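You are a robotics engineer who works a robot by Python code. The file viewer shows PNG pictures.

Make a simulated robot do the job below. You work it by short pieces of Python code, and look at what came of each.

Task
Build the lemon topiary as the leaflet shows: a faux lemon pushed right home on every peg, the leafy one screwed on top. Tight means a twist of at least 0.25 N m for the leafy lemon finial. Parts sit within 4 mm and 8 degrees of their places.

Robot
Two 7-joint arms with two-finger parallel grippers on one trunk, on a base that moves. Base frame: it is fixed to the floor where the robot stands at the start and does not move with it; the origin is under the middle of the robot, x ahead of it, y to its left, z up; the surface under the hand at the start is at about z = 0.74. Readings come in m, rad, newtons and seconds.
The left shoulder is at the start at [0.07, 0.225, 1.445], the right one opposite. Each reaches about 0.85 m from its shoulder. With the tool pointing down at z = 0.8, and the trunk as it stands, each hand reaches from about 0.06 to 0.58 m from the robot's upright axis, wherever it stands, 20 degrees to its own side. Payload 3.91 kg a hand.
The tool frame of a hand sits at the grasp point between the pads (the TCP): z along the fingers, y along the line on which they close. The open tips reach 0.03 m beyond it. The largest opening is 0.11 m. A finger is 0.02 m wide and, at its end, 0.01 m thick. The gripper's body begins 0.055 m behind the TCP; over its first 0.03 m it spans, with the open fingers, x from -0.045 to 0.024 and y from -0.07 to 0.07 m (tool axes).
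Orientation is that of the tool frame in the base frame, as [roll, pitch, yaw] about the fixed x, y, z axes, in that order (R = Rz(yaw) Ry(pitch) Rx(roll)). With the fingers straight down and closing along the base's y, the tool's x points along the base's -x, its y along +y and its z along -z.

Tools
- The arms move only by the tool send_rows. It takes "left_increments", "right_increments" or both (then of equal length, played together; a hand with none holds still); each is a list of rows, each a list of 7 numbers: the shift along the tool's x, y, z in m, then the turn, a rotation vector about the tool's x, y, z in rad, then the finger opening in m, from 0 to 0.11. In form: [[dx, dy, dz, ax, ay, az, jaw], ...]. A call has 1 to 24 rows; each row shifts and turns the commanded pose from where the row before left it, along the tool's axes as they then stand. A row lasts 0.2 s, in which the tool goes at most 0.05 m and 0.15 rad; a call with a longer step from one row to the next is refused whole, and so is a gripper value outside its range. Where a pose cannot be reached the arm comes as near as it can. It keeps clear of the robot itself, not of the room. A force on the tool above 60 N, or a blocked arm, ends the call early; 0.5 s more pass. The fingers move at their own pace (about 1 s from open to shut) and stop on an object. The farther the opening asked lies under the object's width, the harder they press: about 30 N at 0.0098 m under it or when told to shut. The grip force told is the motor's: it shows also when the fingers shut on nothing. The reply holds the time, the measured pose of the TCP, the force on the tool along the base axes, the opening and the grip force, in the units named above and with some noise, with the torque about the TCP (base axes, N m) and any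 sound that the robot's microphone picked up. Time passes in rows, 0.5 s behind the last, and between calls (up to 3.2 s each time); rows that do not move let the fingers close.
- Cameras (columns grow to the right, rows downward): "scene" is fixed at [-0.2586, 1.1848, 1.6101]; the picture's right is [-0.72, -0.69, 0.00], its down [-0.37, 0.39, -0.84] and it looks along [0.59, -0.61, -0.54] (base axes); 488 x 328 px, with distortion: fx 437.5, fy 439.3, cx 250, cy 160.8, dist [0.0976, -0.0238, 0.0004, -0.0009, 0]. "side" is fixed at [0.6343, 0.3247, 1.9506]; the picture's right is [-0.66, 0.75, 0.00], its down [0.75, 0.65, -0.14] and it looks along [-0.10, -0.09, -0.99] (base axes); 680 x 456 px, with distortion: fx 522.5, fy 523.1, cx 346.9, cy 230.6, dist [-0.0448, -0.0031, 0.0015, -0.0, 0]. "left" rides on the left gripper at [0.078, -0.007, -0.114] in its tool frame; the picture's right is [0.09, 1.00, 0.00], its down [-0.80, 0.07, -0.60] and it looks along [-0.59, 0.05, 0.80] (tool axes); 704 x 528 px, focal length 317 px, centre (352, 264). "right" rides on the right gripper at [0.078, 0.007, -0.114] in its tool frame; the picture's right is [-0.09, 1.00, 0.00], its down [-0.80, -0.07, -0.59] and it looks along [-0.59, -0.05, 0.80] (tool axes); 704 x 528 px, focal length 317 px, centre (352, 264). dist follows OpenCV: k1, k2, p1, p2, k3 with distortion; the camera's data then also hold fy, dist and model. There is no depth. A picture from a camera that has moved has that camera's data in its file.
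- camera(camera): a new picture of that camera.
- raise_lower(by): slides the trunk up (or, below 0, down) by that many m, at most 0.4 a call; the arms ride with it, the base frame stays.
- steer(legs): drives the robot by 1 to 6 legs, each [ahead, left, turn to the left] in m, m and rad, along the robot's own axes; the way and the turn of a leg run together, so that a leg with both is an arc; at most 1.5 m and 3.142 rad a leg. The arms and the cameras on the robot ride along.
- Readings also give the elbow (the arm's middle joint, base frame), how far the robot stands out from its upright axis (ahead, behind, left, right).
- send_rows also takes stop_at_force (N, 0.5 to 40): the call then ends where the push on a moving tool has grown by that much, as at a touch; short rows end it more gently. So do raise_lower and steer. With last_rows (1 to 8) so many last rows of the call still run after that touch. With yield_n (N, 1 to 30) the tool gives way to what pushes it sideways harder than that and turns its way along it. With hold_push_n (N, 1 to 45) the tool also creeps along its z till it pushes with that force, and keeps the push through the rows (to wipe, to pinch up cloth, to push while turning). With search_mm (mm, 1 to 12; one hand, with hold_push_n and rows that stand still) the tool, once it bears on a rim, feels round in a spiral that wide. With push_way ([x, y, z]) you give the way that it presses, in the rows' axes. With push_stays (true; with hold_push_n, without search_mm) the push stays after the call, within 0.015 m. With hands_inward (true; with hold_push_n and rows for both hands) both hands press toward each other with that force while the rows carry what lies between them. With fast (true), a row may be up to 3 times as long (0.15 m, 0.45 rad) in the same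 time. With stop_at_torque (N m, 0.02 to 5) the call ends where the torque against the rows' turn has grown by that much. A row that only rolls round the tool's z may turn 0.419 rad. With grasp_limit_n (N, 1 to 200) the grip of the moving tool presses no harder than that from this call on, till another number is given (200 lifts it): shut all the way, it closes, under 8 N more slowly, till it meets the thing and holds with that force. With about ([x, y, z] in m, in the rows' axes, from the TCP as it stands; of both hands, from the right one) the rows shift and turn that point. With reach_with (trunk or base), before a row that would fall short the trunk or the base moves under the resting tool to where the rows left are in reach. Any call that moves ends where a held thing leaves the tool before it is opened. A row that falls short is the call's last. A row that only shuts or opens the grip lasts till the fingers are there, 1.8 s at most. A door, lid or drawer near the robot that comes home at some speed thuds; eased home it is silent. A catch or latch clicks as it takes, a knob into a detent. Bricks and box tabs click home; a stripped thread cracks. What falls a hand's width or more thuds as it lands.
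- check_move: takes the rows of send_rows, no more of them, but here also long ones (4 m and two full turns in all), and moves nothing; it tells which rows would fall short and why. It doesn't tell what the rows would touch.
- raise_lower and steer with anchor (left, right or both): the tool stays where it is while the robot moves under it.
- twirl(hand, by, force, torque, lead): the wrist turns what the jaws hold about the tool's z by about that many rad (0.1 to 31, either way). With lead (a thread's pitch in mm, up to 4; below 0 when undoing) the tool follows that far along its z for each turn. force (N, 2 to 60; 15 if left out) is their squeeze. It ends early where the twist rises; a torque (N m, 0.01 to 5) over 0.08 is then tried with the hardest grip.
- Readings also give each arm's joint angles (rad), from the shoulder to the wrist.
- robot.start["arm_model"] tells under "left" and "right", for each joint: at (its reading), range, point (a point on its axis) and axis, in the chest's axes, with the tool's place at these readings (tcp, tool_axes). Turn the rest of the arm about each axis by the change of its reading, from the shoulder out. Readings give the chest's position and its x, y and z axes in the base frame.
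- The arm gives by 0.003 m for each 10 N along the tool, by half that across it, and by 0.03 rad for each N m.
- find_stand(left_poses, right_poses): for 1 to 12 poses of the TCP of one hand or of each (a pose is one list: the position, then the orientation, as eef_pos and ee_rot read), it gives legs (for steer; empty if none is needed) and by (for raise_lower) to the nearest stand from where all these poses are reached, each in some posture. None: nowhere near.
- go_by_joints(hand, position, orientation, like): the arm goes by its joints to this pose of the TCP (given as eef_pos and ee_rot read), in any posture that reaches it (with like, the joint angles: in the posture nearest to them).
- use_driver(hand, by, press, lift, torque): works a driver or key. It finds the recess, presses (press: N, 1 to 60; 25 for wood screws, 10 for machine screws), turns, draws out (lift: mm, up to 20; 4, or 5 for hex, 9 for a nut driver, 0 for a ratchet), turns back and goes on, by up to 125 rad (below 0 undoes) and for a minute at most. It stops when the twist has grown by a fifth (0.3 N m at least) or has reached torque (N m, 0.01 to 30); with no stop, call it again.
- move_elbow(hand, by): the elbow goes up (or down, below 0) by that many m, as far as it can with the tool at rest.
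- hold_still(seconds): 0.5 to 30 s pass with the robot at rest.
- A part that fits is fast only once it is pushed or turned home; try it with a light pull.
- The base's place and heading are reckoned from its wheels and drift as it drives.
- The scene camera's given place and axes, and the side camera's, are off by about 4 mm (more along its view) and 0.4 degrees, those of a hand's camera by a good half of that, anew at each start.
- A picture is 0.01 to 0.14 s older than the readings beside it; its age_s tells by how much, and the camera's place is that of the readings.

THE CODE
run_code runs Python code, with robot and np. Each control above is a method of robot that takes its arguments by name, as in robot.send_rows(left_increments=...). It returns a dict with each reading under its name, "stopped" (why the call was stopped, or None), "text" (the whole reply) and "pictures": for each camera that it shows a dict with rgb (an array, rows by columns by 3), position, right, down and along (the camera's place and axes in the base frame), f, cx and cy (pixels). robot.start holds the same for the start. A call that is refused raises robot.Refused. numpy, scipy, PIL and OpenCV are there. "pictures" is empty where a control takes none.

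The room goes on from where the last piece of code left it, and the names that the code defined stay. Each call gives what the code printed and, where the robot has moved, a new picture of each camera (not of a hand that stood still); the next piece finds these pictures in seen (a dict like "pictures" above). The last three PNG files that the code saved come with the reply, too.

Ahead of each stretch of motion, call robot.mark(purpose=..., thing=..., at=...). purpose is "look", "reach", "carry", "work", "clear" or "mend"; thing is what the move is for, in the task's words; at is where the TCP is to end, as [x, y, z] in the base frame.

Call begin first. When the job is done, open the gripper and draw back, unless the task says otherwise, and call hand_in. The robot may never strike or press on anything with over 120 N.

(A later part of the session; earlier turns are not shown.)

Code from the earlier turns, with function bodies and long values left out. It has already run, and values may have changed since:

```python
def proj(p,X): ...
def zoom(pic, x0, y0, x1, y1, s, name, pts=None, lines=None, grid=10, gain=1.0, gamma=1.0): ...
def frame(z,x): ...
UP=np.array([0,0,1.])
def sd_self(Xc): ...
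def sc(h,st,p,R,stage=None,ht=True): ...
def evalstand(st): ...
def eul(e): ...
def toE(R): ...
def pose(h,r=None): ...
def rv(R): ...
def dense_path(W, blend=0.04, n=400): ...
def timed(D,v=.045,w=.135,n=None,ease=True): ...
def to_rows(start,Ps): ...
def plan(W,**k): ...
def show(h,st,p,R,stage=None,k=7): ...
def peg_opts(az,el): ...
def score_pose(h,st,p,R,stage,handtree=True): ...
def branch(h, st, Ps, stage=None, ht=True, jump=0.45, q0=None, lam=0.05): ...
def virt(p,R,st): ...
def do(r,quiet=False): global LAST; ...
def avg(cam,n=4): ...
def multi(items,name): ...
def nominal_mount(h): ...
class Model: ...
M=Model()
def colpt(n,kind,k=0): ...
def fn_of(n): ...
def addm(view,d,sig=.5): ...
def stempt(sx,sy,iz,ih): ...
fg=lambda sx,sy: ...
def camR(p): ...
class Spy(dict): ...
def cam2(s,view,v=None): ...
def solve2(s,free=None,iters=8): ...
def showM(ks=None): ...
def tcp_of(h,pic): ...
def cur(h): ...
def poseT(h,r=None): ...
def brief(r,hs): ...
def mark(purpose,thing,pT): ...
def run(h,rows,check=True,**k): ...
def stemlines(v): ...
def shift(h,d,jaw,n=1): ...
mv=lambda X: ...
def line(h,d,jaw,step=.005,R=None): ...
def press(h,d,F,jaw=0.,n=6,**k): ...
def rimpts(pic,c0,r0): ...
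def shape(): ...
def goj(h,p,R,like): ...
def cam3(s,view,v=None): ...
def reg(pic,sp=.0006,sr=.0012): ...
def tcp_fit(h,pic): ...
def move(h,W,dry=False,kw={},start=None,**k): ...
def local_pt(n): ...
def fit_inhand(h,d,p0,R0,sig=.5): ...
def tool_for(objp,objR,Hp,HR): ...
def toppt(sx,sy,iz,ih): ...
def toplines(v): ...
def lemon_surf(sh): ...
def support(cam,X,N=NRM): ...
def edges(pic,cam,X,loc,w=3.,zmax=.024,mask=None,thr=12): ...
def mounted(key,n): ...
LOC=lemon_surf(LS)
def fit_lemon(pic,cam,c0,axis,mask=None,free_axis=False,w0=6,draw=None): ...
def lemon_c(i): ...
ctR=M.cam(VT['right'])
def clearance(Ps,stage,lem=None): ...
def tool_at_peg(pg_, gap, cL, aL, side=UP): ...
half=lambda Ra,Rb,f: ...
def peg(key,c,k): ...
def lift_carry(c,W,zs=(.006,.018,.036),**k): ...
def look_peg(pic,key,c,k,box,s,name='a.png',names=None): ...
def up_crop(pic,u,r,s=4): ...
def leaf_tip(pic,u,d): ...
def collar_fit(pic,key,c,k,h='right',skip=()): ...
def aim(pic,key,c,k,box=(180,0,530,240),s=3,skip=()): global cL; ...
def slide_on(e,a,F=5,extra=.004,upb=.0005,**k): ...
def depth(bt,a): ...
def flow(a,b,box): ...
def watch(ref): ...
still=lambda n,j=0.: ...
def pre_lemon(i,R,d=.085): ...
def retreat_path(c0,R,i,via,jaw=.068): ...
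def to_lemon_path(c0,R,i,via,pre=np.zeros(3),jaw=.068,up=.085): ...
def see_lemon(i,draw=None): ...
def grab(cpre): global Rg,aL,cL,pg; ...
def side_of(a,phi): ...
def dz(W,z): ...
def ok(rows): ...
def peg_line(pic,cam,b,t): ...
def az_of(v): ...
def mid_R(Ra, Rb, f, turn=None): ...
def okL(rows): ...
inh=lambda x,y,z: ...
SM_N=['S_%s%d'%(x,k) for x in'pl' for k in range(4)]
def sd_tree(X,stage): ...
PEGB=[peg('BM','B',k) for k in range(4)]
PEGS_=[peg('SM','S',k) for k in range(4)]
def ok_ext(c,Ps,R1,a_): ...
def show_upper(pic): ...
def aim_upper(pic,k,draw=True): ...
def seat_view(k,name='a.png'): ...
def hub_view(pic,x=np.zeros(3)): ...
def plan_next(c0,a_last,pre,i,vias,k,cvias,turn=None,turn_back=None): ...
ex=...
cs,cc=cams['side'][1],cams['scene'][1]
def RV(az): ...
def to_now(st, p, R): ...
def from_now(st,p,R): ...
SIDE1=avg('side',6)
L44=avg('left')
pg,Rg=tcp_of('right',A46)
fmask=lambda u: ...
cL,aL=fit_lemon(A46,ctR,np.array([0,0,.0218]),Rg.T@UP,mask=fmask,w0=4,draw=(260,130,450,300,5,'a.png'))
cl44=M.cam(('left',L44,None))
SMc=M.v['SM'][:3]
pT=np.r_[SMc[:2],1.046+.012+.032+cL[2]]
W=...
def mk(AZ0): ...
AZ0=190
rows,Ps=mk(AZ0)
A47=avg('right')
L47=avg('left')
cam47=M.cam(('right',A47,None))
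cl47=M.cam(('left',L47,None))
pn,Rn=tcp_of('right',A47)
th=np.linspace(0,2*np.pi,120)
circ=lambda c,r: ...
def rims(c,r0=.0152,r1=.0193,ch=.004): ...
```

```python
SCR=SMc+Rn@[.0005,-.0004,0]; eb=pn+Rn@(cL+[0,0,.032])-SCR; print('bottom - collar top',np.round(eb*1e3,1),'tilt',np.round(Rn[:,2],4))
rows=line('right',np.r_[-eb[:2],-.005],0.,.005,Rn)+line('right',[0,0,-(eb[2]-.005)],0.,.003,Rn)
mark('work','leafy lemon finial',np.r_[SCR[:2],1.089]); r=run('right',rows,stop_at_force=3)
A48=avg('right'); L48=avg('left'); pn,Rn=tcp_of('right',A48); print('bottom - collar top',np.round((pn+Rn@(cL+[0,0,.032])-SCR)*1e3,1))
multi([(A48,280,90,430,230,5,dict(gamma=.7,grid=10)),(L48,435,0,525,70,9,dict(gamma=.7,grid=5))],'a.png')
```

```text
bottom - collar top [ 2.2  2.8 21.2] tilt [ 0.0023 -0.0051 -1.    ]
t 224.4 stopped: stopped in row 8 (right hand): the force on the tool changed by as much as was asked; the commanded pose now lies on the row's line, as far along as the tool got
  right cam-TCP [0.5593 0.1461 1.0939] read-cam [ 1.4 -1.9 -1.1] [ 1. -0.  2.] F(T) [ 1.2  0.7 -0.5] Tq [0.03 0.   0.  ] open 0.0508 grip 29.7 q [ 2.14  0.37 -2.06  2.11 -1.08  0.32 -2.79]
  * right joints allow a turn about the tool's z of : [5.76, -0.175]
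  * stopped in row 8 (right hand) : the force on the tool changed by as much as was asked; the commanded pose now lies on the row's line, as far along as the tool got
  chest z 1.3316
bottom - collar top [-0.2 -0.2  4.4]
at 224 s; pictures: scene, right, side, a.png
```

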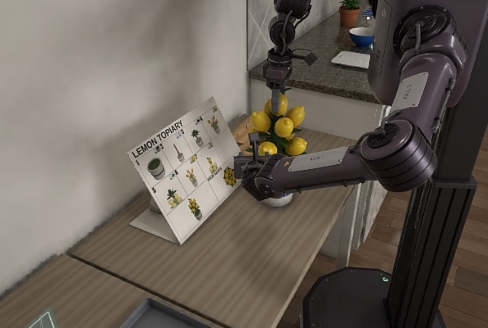

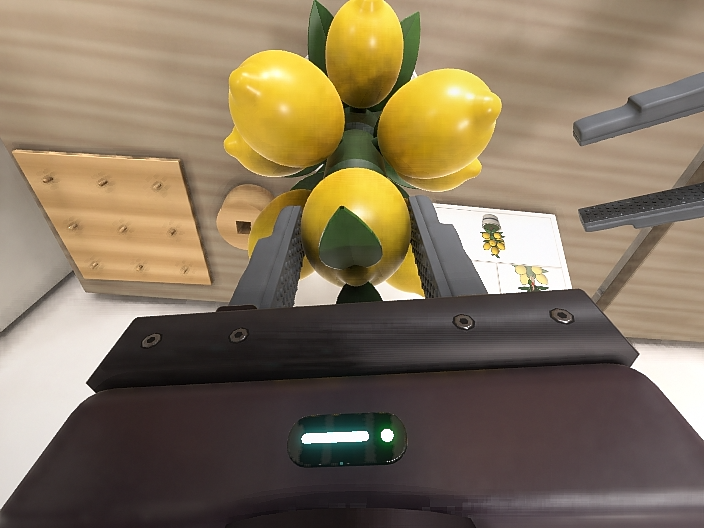

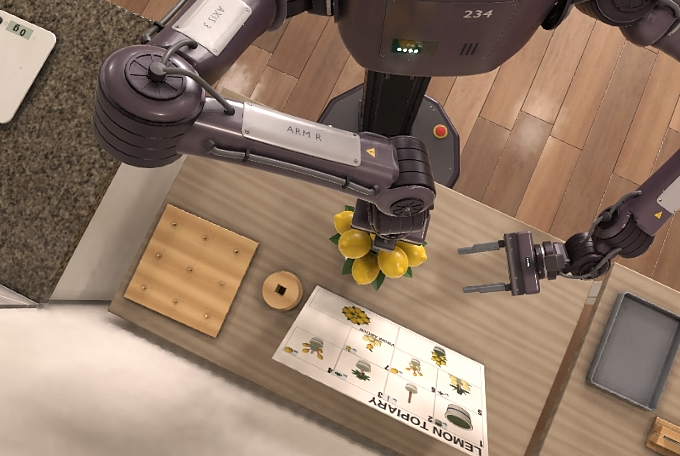

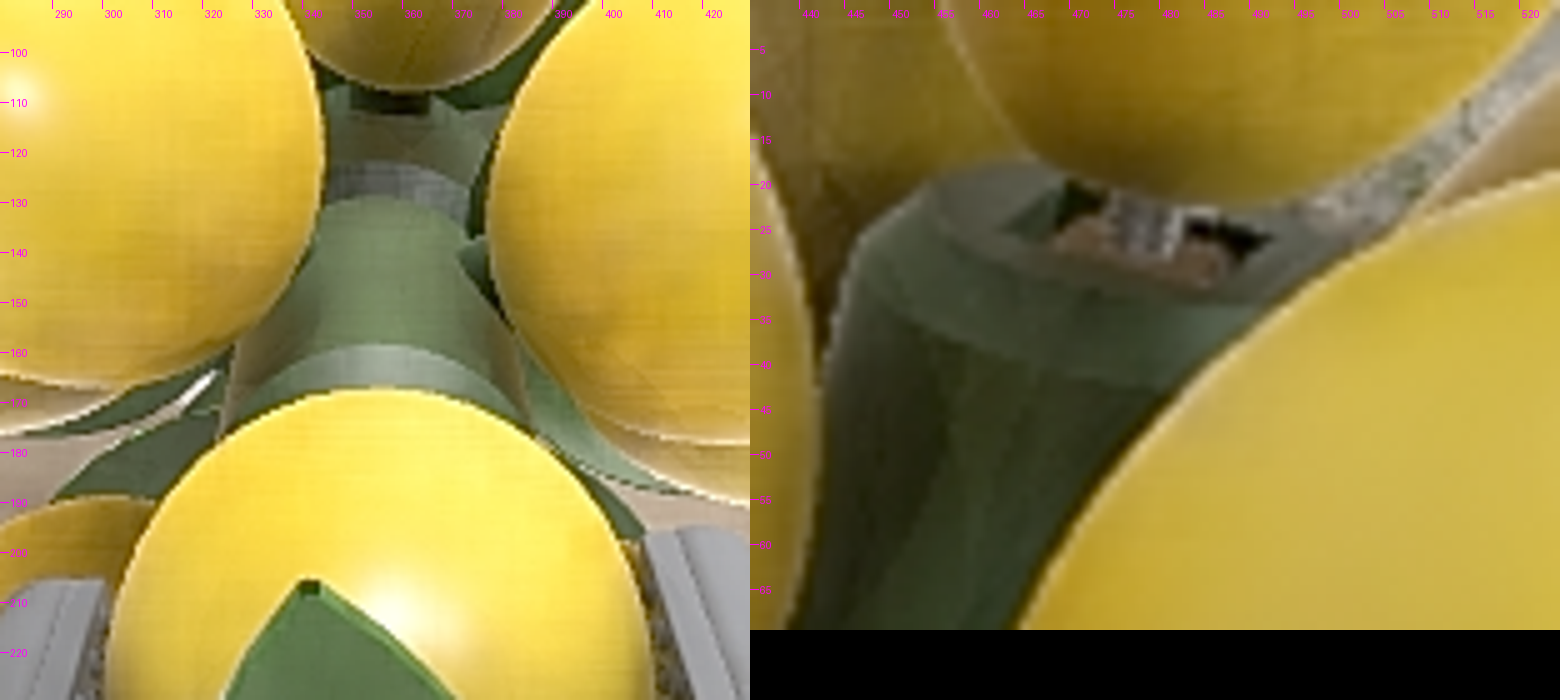

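```python
def rollrows(tot,step,jaw):
    n=1
    prof=lambda n:np.minimum(1,np.minimum((np.arange(n)+1)/2.,(n-np.arange(n))/2.))
    while prof(n).sum()*step<abs(tot): n+=1
    sp=prof(n); return [[0,0,0,0,0,float(x),jaw] for x in sp/sp.sum()*tot]
def state(tag=''):
    A=avg('right'); Lp=avg('left'); pn,Rn=tcp_of('right',A)
    cl,_=fit_lemon(A,ctR,cL,Rn.T@UP,mask=fmask,w0=4)
    print('bottom - collar top',np.round((pn+Rn@(cl+[0,0,.032])-SCR)*1e3,1),'az',round(az_of(Rn[:,0]),1),'tilt',np.round(Rn[:2,2],4))
    multi([(A,260,90,450,300,3,dict(gamma=.7,grid=20)),(Lp,435,0,525,70,9,dict(gamma=.7,grid=5))],'a.png'); return A,Lp
rows=rollrows(5.6,.33,0.); print(len(rows))
r=run('right',rows,hold_push_n=4,stop_at_torque=.15); print(r['text'].split('stands out')[0][-300:])
A49,L49=state()
```

```text
18
t 228.4 stopped: None
  right cam-TCP [0.5586 0.1462 1.0926] read-cam [ 2.5 -0.4 -1.4] [-2. -1.  5.] F(T) [-0.1 -1.   3. ] Tq [0.03 0.   0.01] open 0.0508 grip 29.5 q [ 1.76  0.47 -1.67  2.05 -1.48  0.14  2.7 ]
  * right joints allow a turn about the tool's z of : [0.175, -5.934]
  chest z 1.3316
ing: 0.0508
right_finger_force: 29.5
right_joint angles: [1.756, 0.466, -1.672, 2.049, -1.482, 0.14, 2.702]
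right_elbow: [0.6489, 0.0609, 1.38]
right joints allow a turn about the tool's z of: [0.175, -5.934]
trunk travel left (down, up): [-0.827, 0.113]
robot x, y, heading: [0.1667, 0.1029, 0.701]

  lemon fit [0.0009 0.0001 0.0195] axis [ 0.0043 -0.0016 -1.    ] n 15 rms 0.14
bottom - collar top [-1.8 -0.8  5.9] az -131.1 tilt [-0.0016 -0.0043]
at 228 s; pictures: scene, right, side, a.png
```

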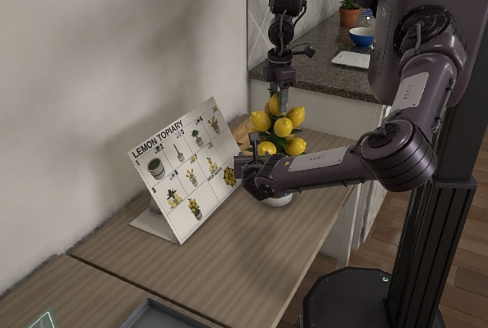

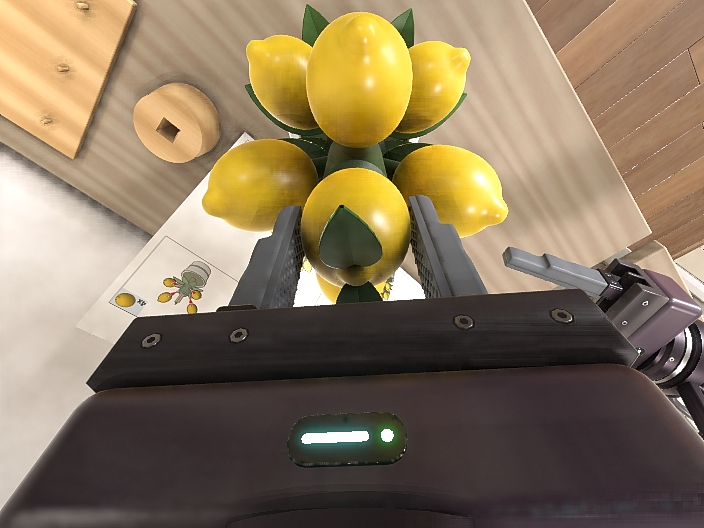

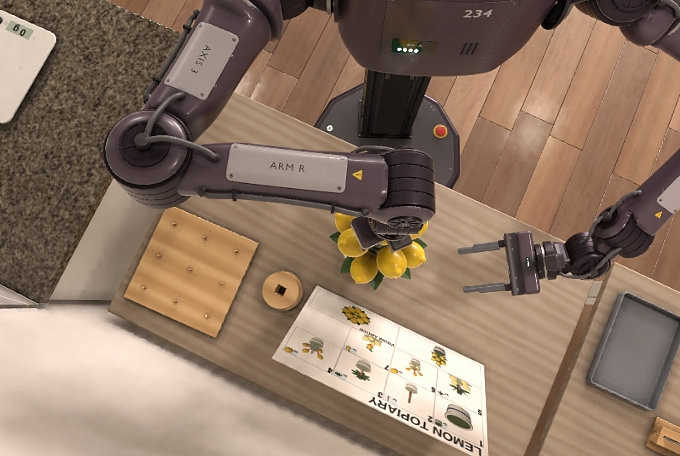

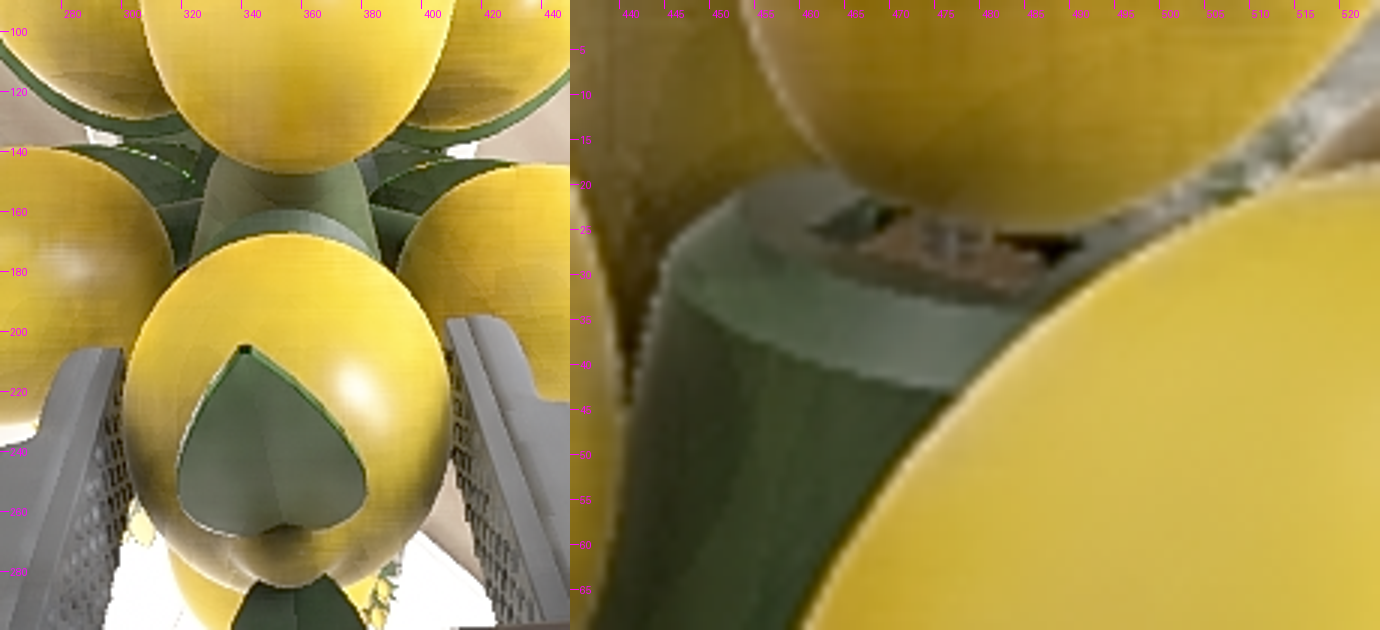

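```python
S2=avg('side',6); SC2=avg('scene',6)
def treelines(cam,rot=0,sh=np.zeros(3)):
    L=[]; Rz=ex([0,0,np.radians(rot)]); o=np.r_[SMc[:2],0]
    for b,t,a_ in PEGS_+PEGB:
        ct=support(cam,(LOC@frame(a_,[.3,.9,.1]).T+b+a_*.032-o)@Rz.T+o+sh)[1]; L.append(np.r_[ct,ct[:1]])
    return L
multi([(SIDE1,320,190,440,300,6,dict(lines=treelines(cs))),(S2,320,190,440,300,6,dict(lines=treelines(cs)))],'a.png')
multi([(L44,310,0,600,300,2.6,dict(grid=20)),(L49,310,0,600,300,2.6,dict(grid=20))],'b.png')
cam49=M.cam(('right',A49,None)); zoom(A49,190,0,520,250,3.5,'c.png',lines=treelines(cam49),grid=20)
```

```text
at 228 s; pictures: a.png, b.png, c.png
```

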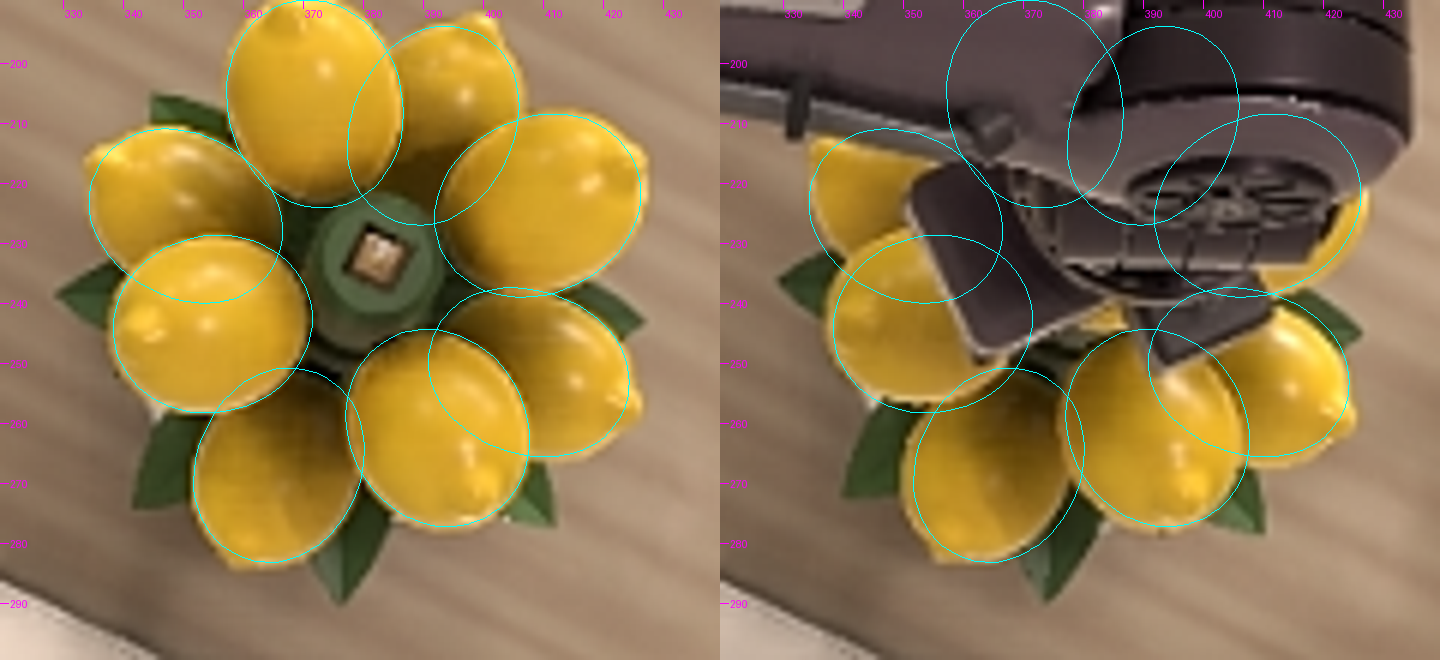

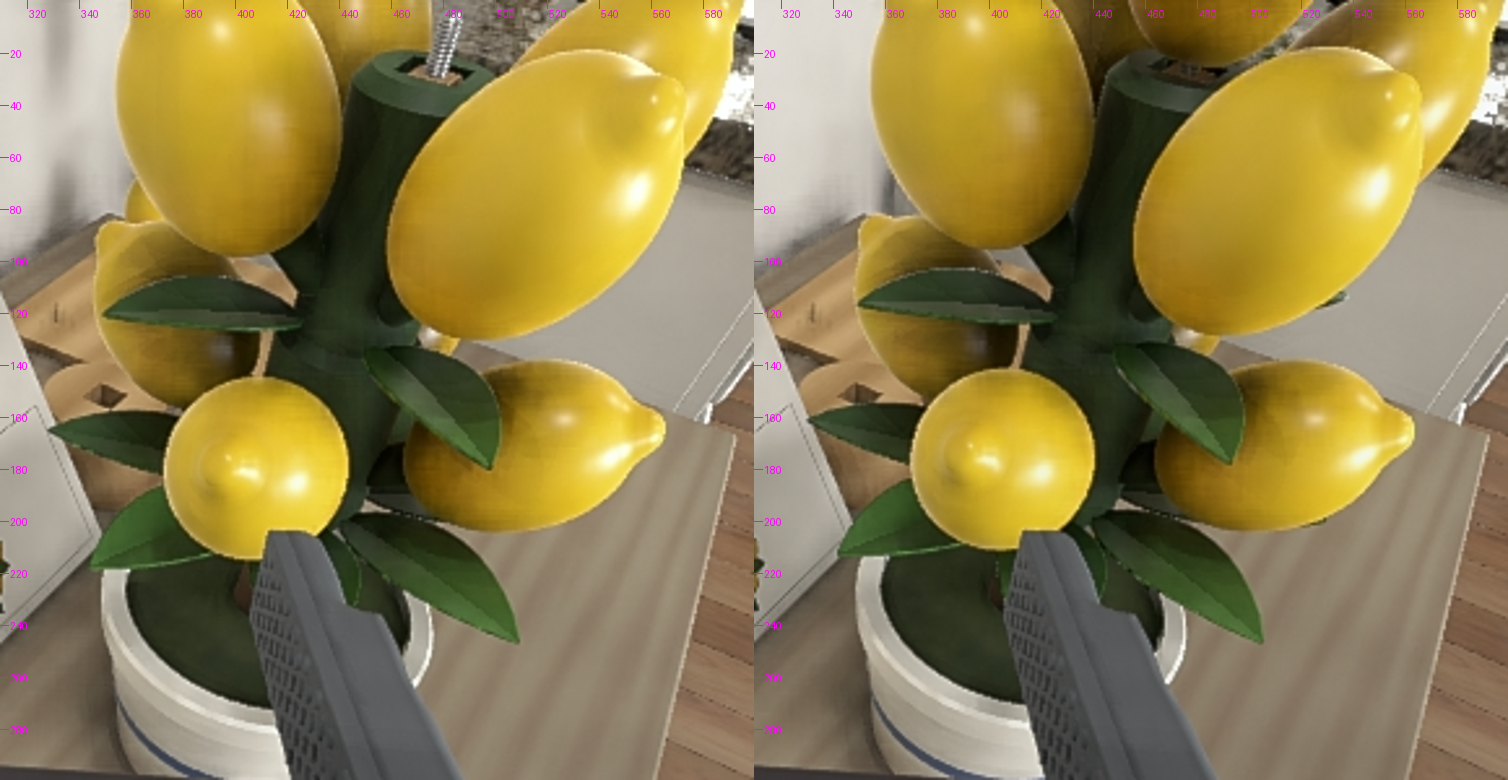

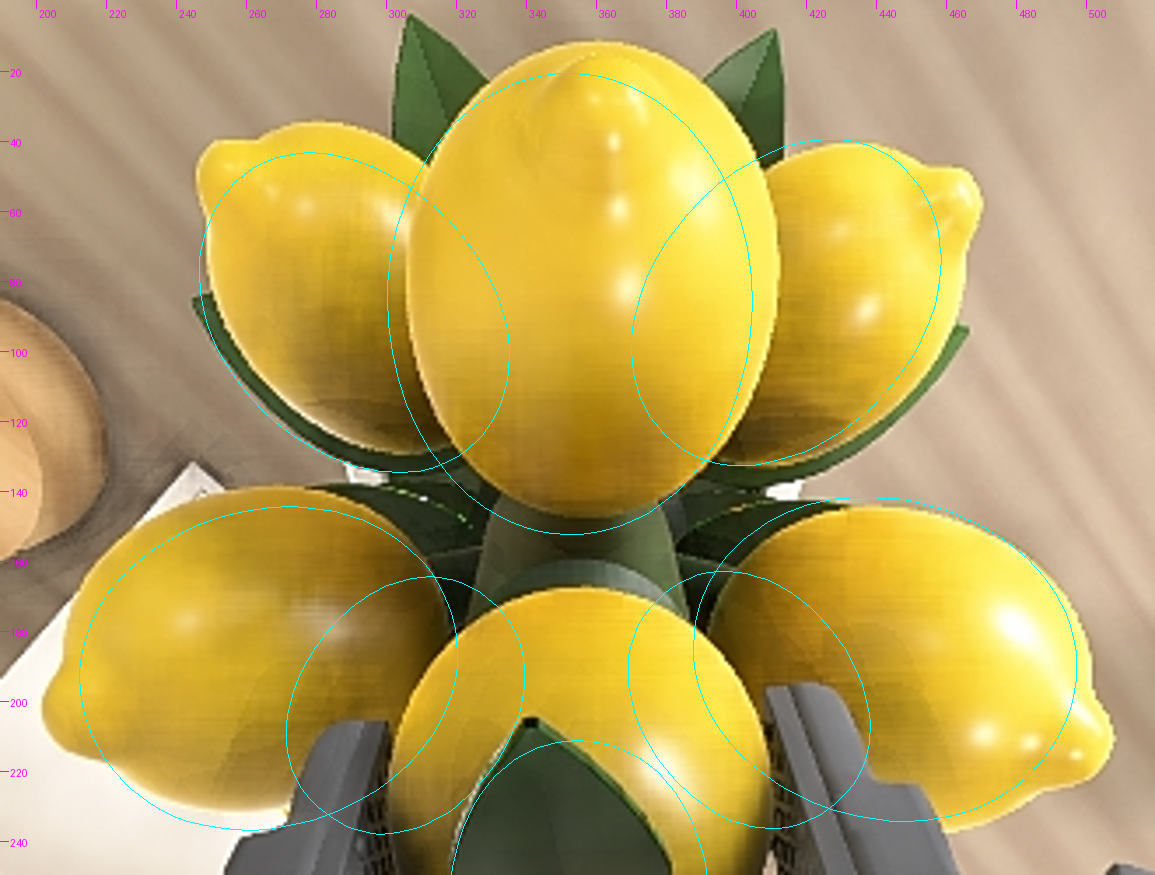

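```python
b,t,a_=PEGS_[2]; cu,_=fit_lemon(A49,cam49,b+a_*.035+[-.002,0,0],ex([0,0,-.05])@a_,w0=8); print('upper lemon top',cu[2]+.030)
def backrows(tot,jaw=.092,lift=.003):
    rem=tot-.28; n=int(np.ceil(rem/.41))
    return still(1,jaw)+[[0,0,-lift,0,0,-.14,jaw]]+[[0,0,0,0,0,-rem/n,jaw]]*n+[[0,0,lift-.0008,0,0,-.14,jaw]]
rows=backrows(np.radians(330)); print(len(rows),ok(rows))
mark('work','leafy lemon finial',np.r_[SCR[:2],1.091]); r=run('right',rows)
A50=avg('right'); pn,Rn=tcp_of('right',A50)
fm2=lambda u:u[1]<285
c50,_=fit_lemon(A50,ctR,cL,Rn.T@UP,mask=fm2,w0=5,draw=(250,120,460,300,4.5,'a.png'))
```

```text
lemon fit [0.5192 0.1105 1.0244] axis [-0.4806 -0.4278  0.7655] n 35 rms 0.22
upper lemon top 1.054396268492648
17 OK
t 232.9 stopped: None
  right cam-TCP [0.5604 0.1456 1.0916] read-cam [ 0.4 -0.1 -0.8] [-3.  2.  2.] F(T) [ 0.1 -0.3  0.6] Tq [-0.03 -0.    0.01] open 0.0918 grip 0.2 q [ 2.39  0.2  -2.33  2.14 -0.72  0.42 -2.84]
  * right joints allow a turn about the tool's z of : [5.934, -0.175]
  chest z 1.3316
  lemon fit [-0.0003 -0.0002  0.0207] axis [ 0.0009 -0.0035 -1.    ] n 29 rms 0.28
at 233 s; pictures: scene, right, side, a.png
```

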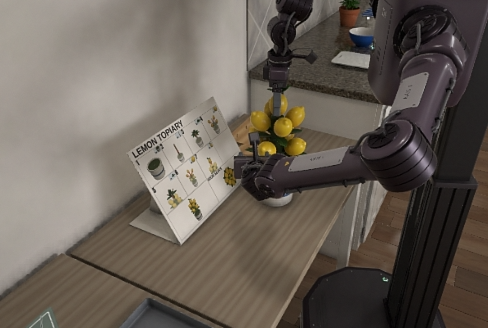

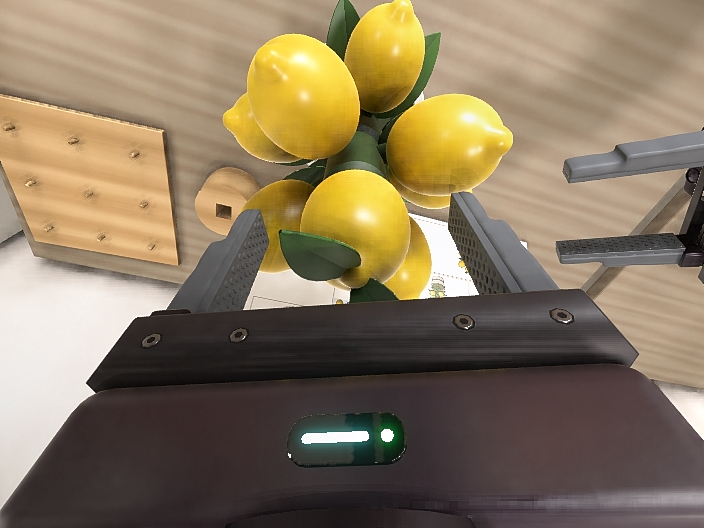

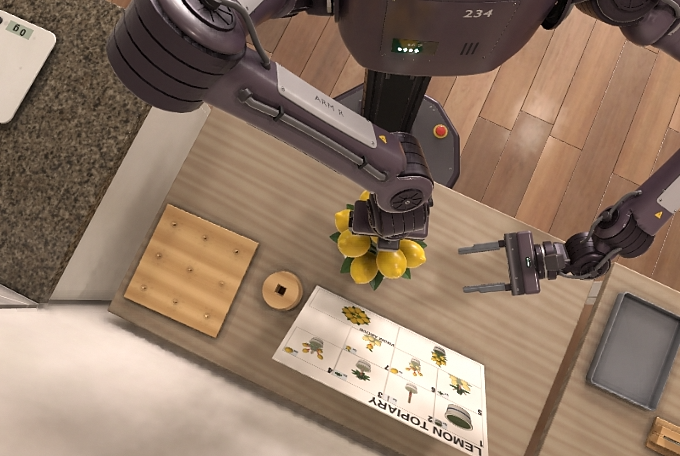

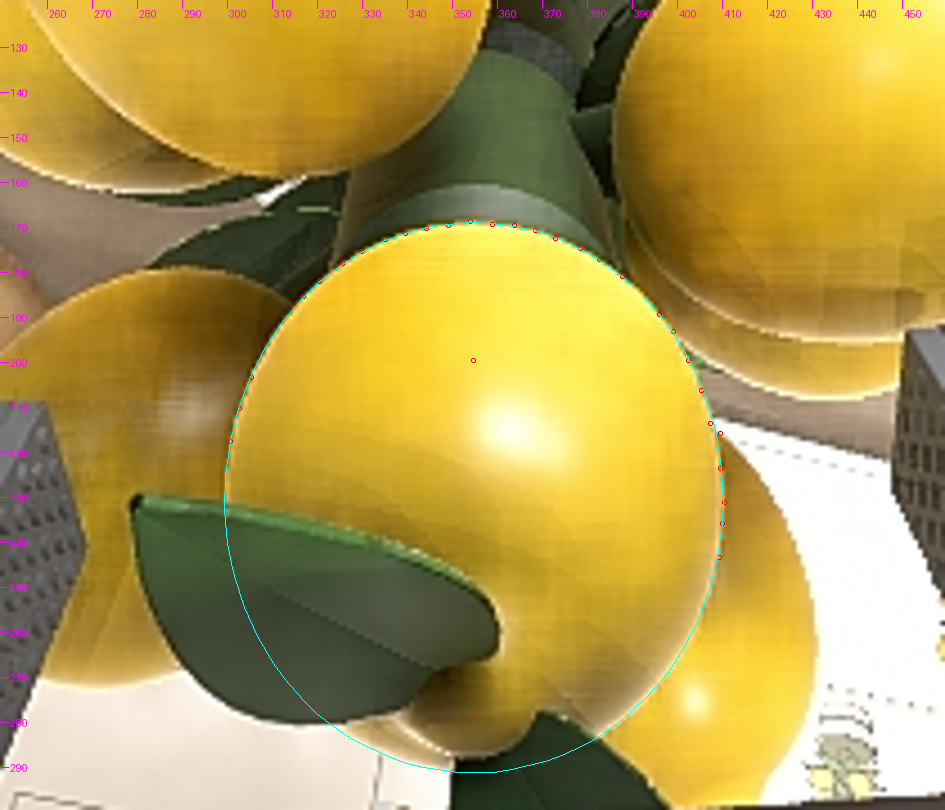

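```python
r=run('right',still(1),check=False,grasp_limit_n=12)
r=run('right',rollrows(5.7,.36,0.),hold_push_n=3,stop_at_torque=.12)
def state2():
    A=avg('right'); Lp=avg('left'); pn,Rn=tcp_of('right',A); print('az',round(az_of(Rn[:,0]),1))
    multi([(A,260,90,450,300,3,dict(gamma=.7,grid=20)),(Lp,435,0,525,70,9,dict(gamma=.7,grid=5))],'a.png'); return A,Lp
A51,L51=state2()
```

```text
t 235.7 stopped: None
  right cam-TCP [0.5589 0.1459 1.0911] read-cam [ 1.5 -0.4 -0.3] [0. 1. 1.] F(T) [-0.1  0.3 -0.5] Tq [ 0.01 -0.   -0.02] open 0.0515 grip 10.3 q [ 2.39  0.2  -2.33  2.14 -0.72  0.43 -2.84]
  * left_mean force : [-0.03, 0.04, 0.03]
  * right_mean force : [0.0, -0.11, 0.03]
  * right joints allow a turn about the tool's z of : [5.934, -0.175]
  chest z 1.3316
t 239.5 stopped: None
  right cam-TCP [0.5593 0.1443 1.0915] read-cam [ 1.4  0.6 -1.2] [ 0.  1. -2.] F(T) [-0.4 -0.2  2.6] Tq [-0.01 -0.03  0.04] open 0.0515 grip 9.7 q [ 1.78  0.46 -1.7   2.06 -1.45  0.15  2.65]
  * right joints allow a turn about the tool's z of : [0.349, -5.76]
  chest z 1.3316
az -127.6
at 239 s; pictures: scene, right, side, a.png
```

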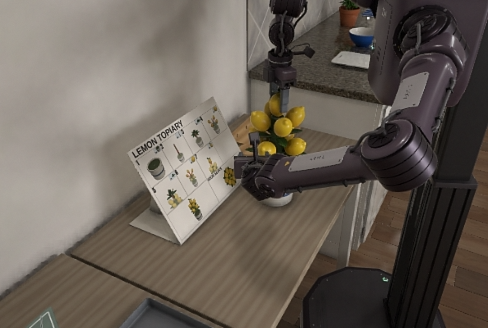

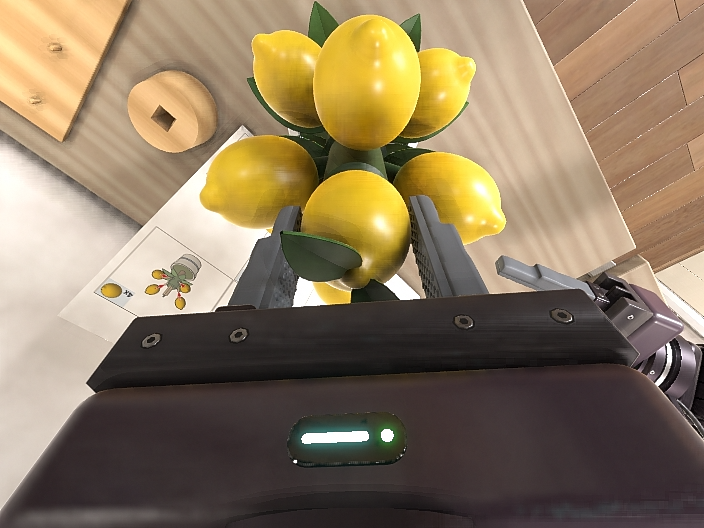

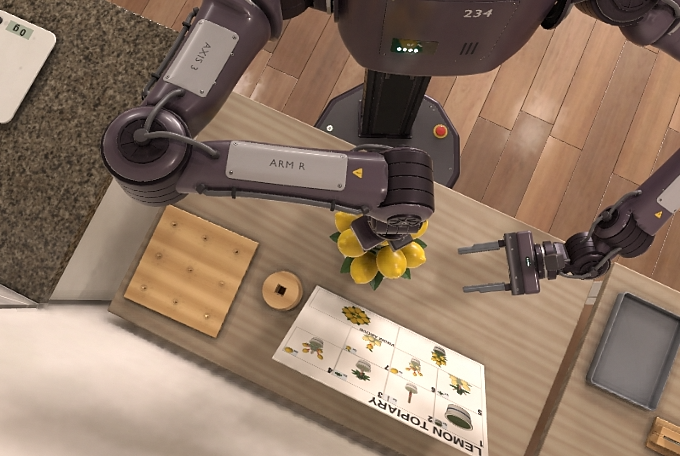

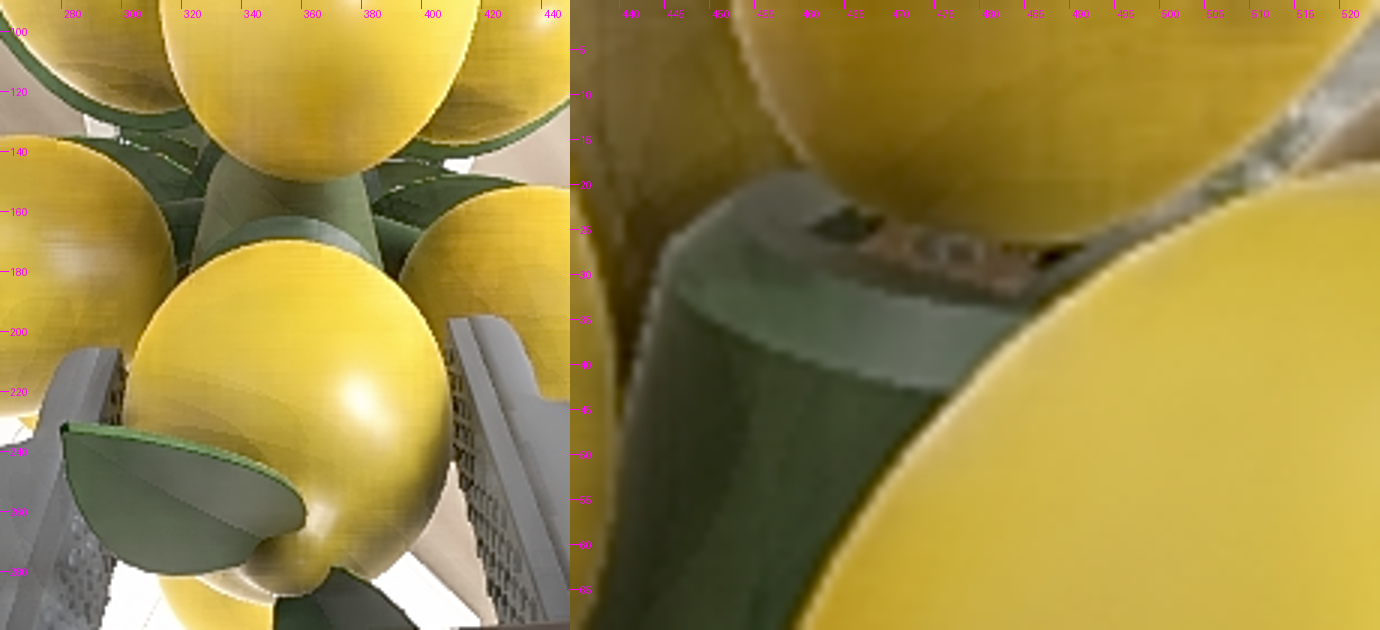

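```python
r=run('right',backrows(np.radians(240)))
A52=avg('right'); pn,Rn=tcp_of('right',A52); c52,_=fit_lemon(A52,ctR,c50,Rn.T@UP,mask=fm2,w0=5)
if np.abs(c52[:2]).max()<.0015:
    r=run('right',still(1),check=False)
    r=run('right',rollrows(np.radians(240),.30,0.),hold_push_n=3,stop_at_torque=.12)
A53,L53=state2()
```

```text
t 243.5 stopped: None
  right cam-TCP [0.5595 0.1459 1.0899] read-cam [ 0.7 -0.3  0.1] [-1.  3.  1.] F(T) [0.4 0.7 0.7] Tq [-0.01 -0.02  0.  ] open 0.0912 grip 0.1 q [ 2.27  0.29 -2.21  2.12 -0.9   0.37 -1.39]
  * right joints allow a turn about the tool's z of : [4.538, -1.745]
  chest z 1.3319
  lemon fit [-0.0016  0.0003  0.0216] axis [-0.0082  0.0011 -1.    ] n 30 rms 0.32
az 112.9
at 244 s; pictures: scene, right, side, a.png
```

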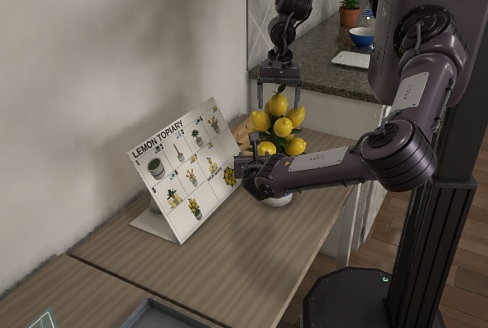

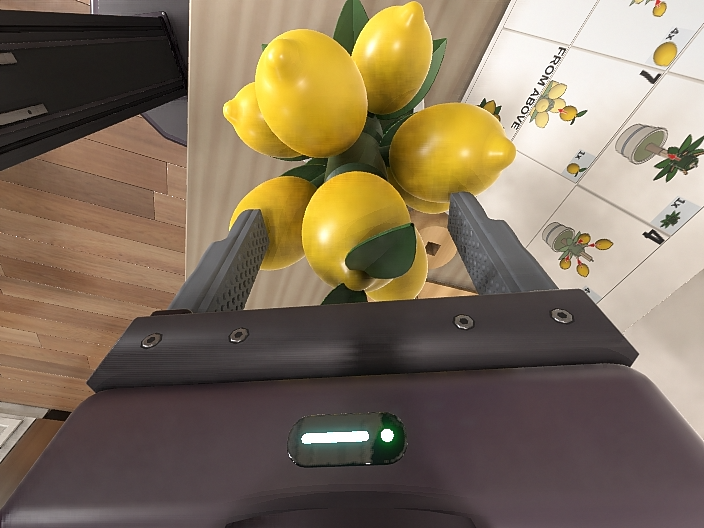

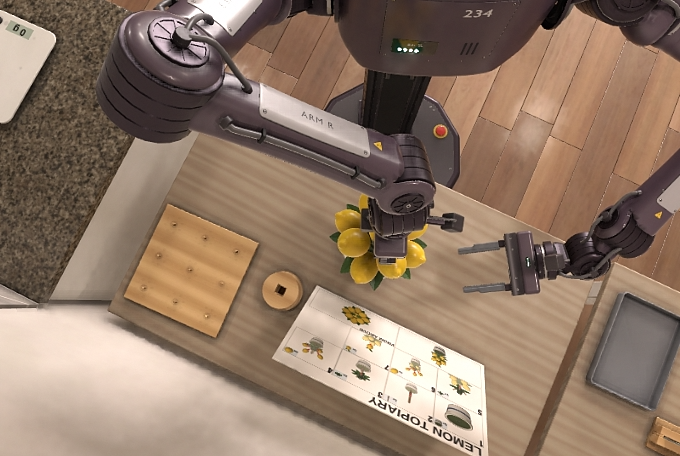

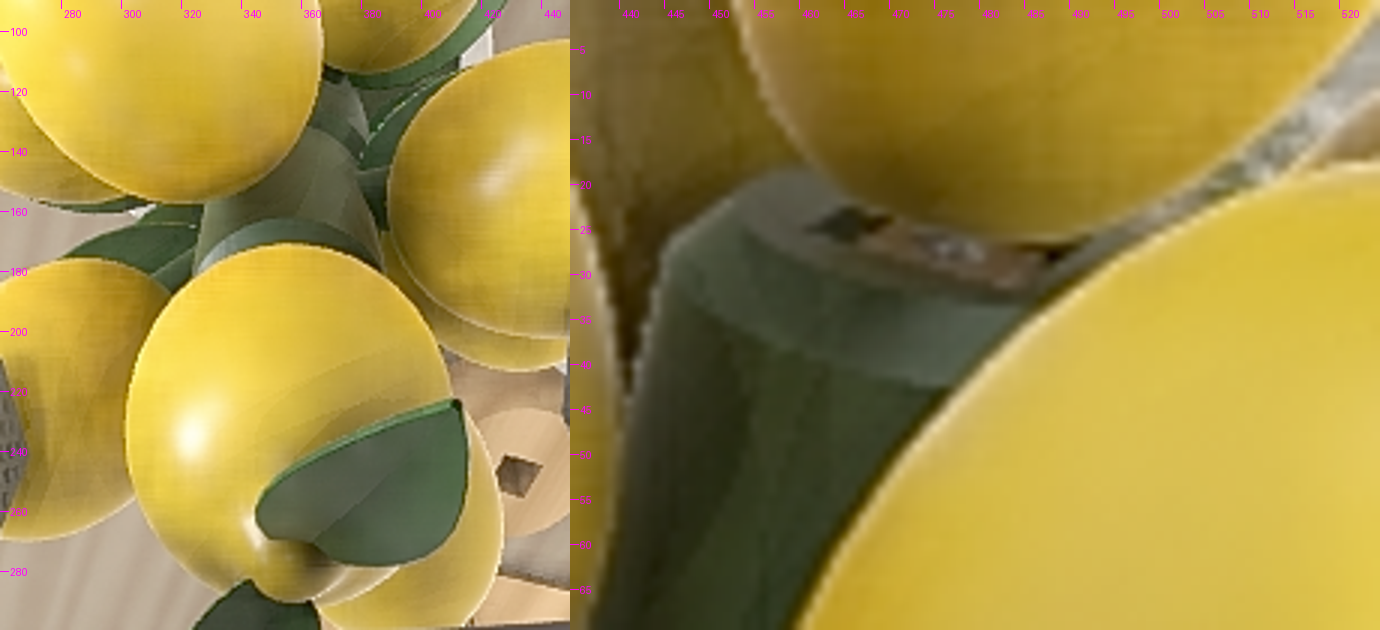

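```python
r=run('right',[[-.0008,0,0,0,0,0,.07]]+still(1),check=False)
r=run('right',rollrows(np.radians(245),.30,0.),hold_push_n=3,stop_at_torque=.12)
A53,L53=state2()
```

```text
t 246.1 stopped: None
  right cam-TCP [0.559  0.1448 1.0918] read-cam [ 1.  -2.6 -1.6] [ 3. -3.  1.] F(T) [0.3 1.1 0.6] Tq [ 0.02  0.04 -0.01] open 0.0516 grip 10.3 q [ 2.27  0.29 -2.21  2.12 -0.9   0.37 -1.39]
  * right joints allow a turn about the tool's z of : [4.538, -1.745]
  chest z 1.3318
t 249.8 stopped: None
  right cam-TCP [0.5594 0.1464 1.0881] read-cam [ 1.1 -2.2  1.7] [-2.  3.  0.] F(T) [0.2 0.9 1.1] Tq [-0.04  0.01  0.06] open 0.0519 grip 9.3 q [ 1.81  0.46 -1.74  2.06 -1.42  0.16  2.74]
  * right joints allow a turn about the tool's z of : [0.175, -5.934]
  chest z 1.3319
az -132.4
at 250 s; pictures: scene, right, side, a.png
```

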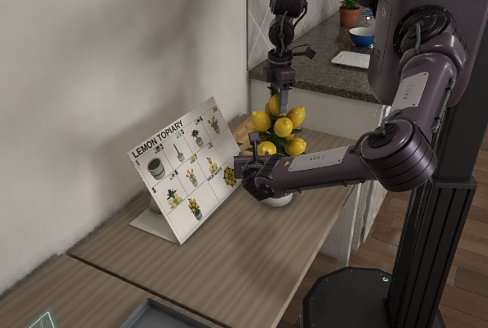

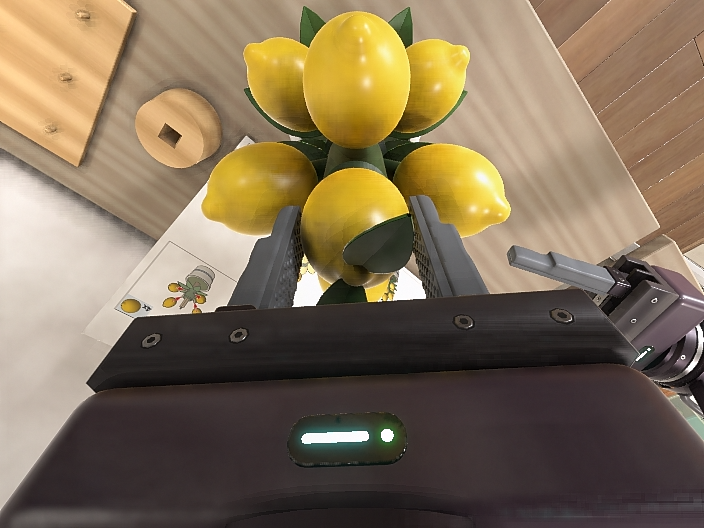

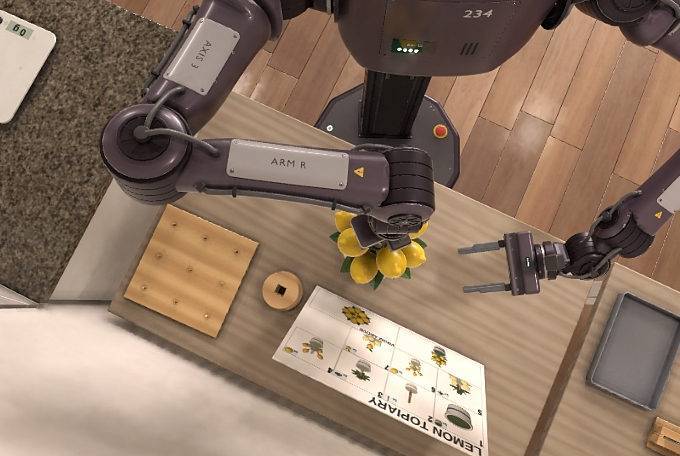

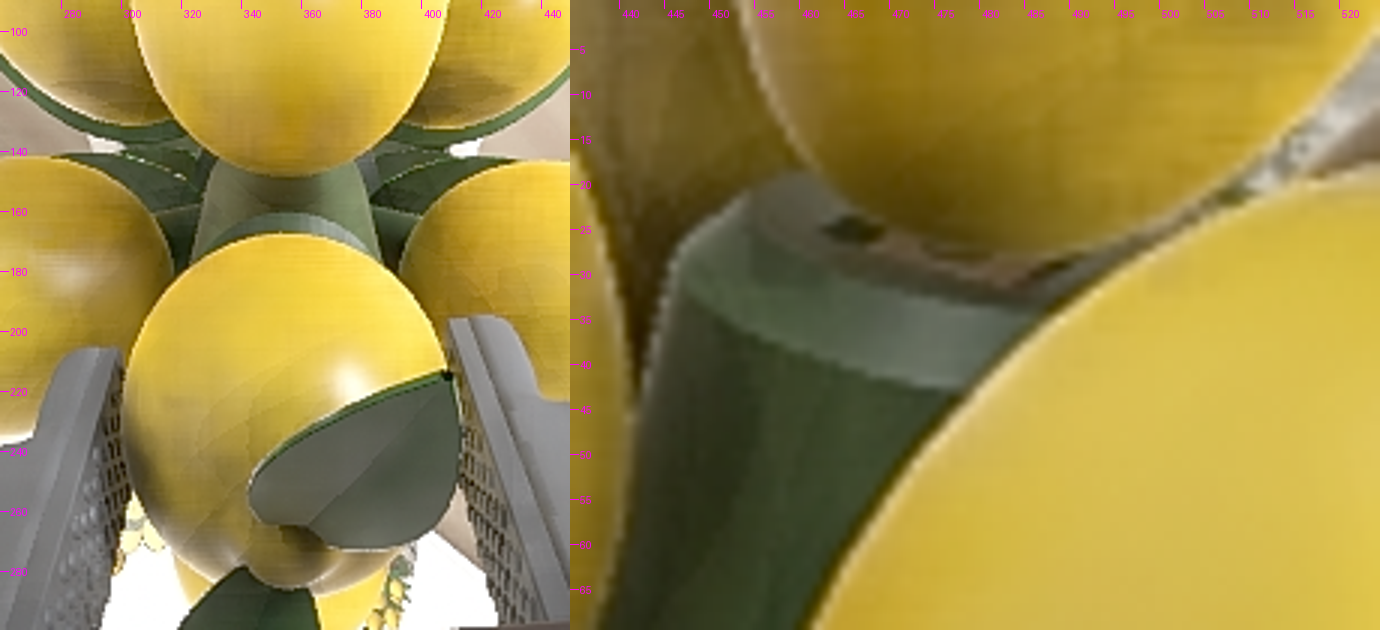

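```python
r=run('right',backrows(np.radians(325)))
A54=avg('right'); pn,Rn=tcp_of('right',A54); c54,_=fit_lemon(A54,ctR,c50,Rn.T@UP,mask=fm2,w0=5)
if np.abs(c54[:2]).max()<.002:
    r=run('right',still(1),check=False)
    r=run('right',rollrows(5.55,.25,0.),hold_push_n=3,stop_at_torque=.12)
A55,L55=state2()
```

```text
t 254.3 stopped: None
  right cam-TCP [0.5592 0.1445 1.089 ] read-cam [ 1.1 -0.3  0.4] [-1. -1.  2.] F(T) [ 0.3 -0.5 -0.1] Tq [0.01 0.02 0.  ] open 0.0915 grip 0.1 q [ 2.31  0.26 -2.25  2.13 -0.84  0.38 -2.77]
  * right joints allow a turn about the tool's z of : [5.934, -0.349]
  chest z 1.3312
  lemon fit [-0.0005 -0.      0.0206] axis [-0.0027 -0.0047 -1.    ] n 27 rms 0.18
t 256.9 stopped: None
  right cam-TCP [0.5602 0.1456 1.0903] read-cam [ 0.4 -1.3 -0.6] [0. 0. 1.] F(T) [-0.5 -0.   0.7] Tq [ 0.04  0.01 -0.05] open 0.0512 grip 9.3 q [ 2.31  0.26 -2.25  2.13 -0.84  0.39 -2.77]
  * left_mean force : [-0.07, 0.09, 0.09]
  * right_mean force : [-0.11, 0.08, 0.08]
  * right joints allow a turn about the tool's z of : [5.934, -0.349]
  chest z 1.3312
t 262.1 stopped: None
  right cam-TCP [0.56   0.1459 1.0889] read-cam [ 0.8 -0.6 -1.1] [-2.  0. -0.] F(T) [0.6 0.6 1.8] Tq [ 0.01 -0.    0.07] open 0.0512 grip 9.2 q [ 1.75  0.47 -1.67  2.05 -1.48  0.13  2.6 ]
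  * right joints allow a turn about the tool's z of : [0.349, -5.76]
  chest z 1.3312
az -125.4
at 262 s; pictures: scene, right, side, a.png
```

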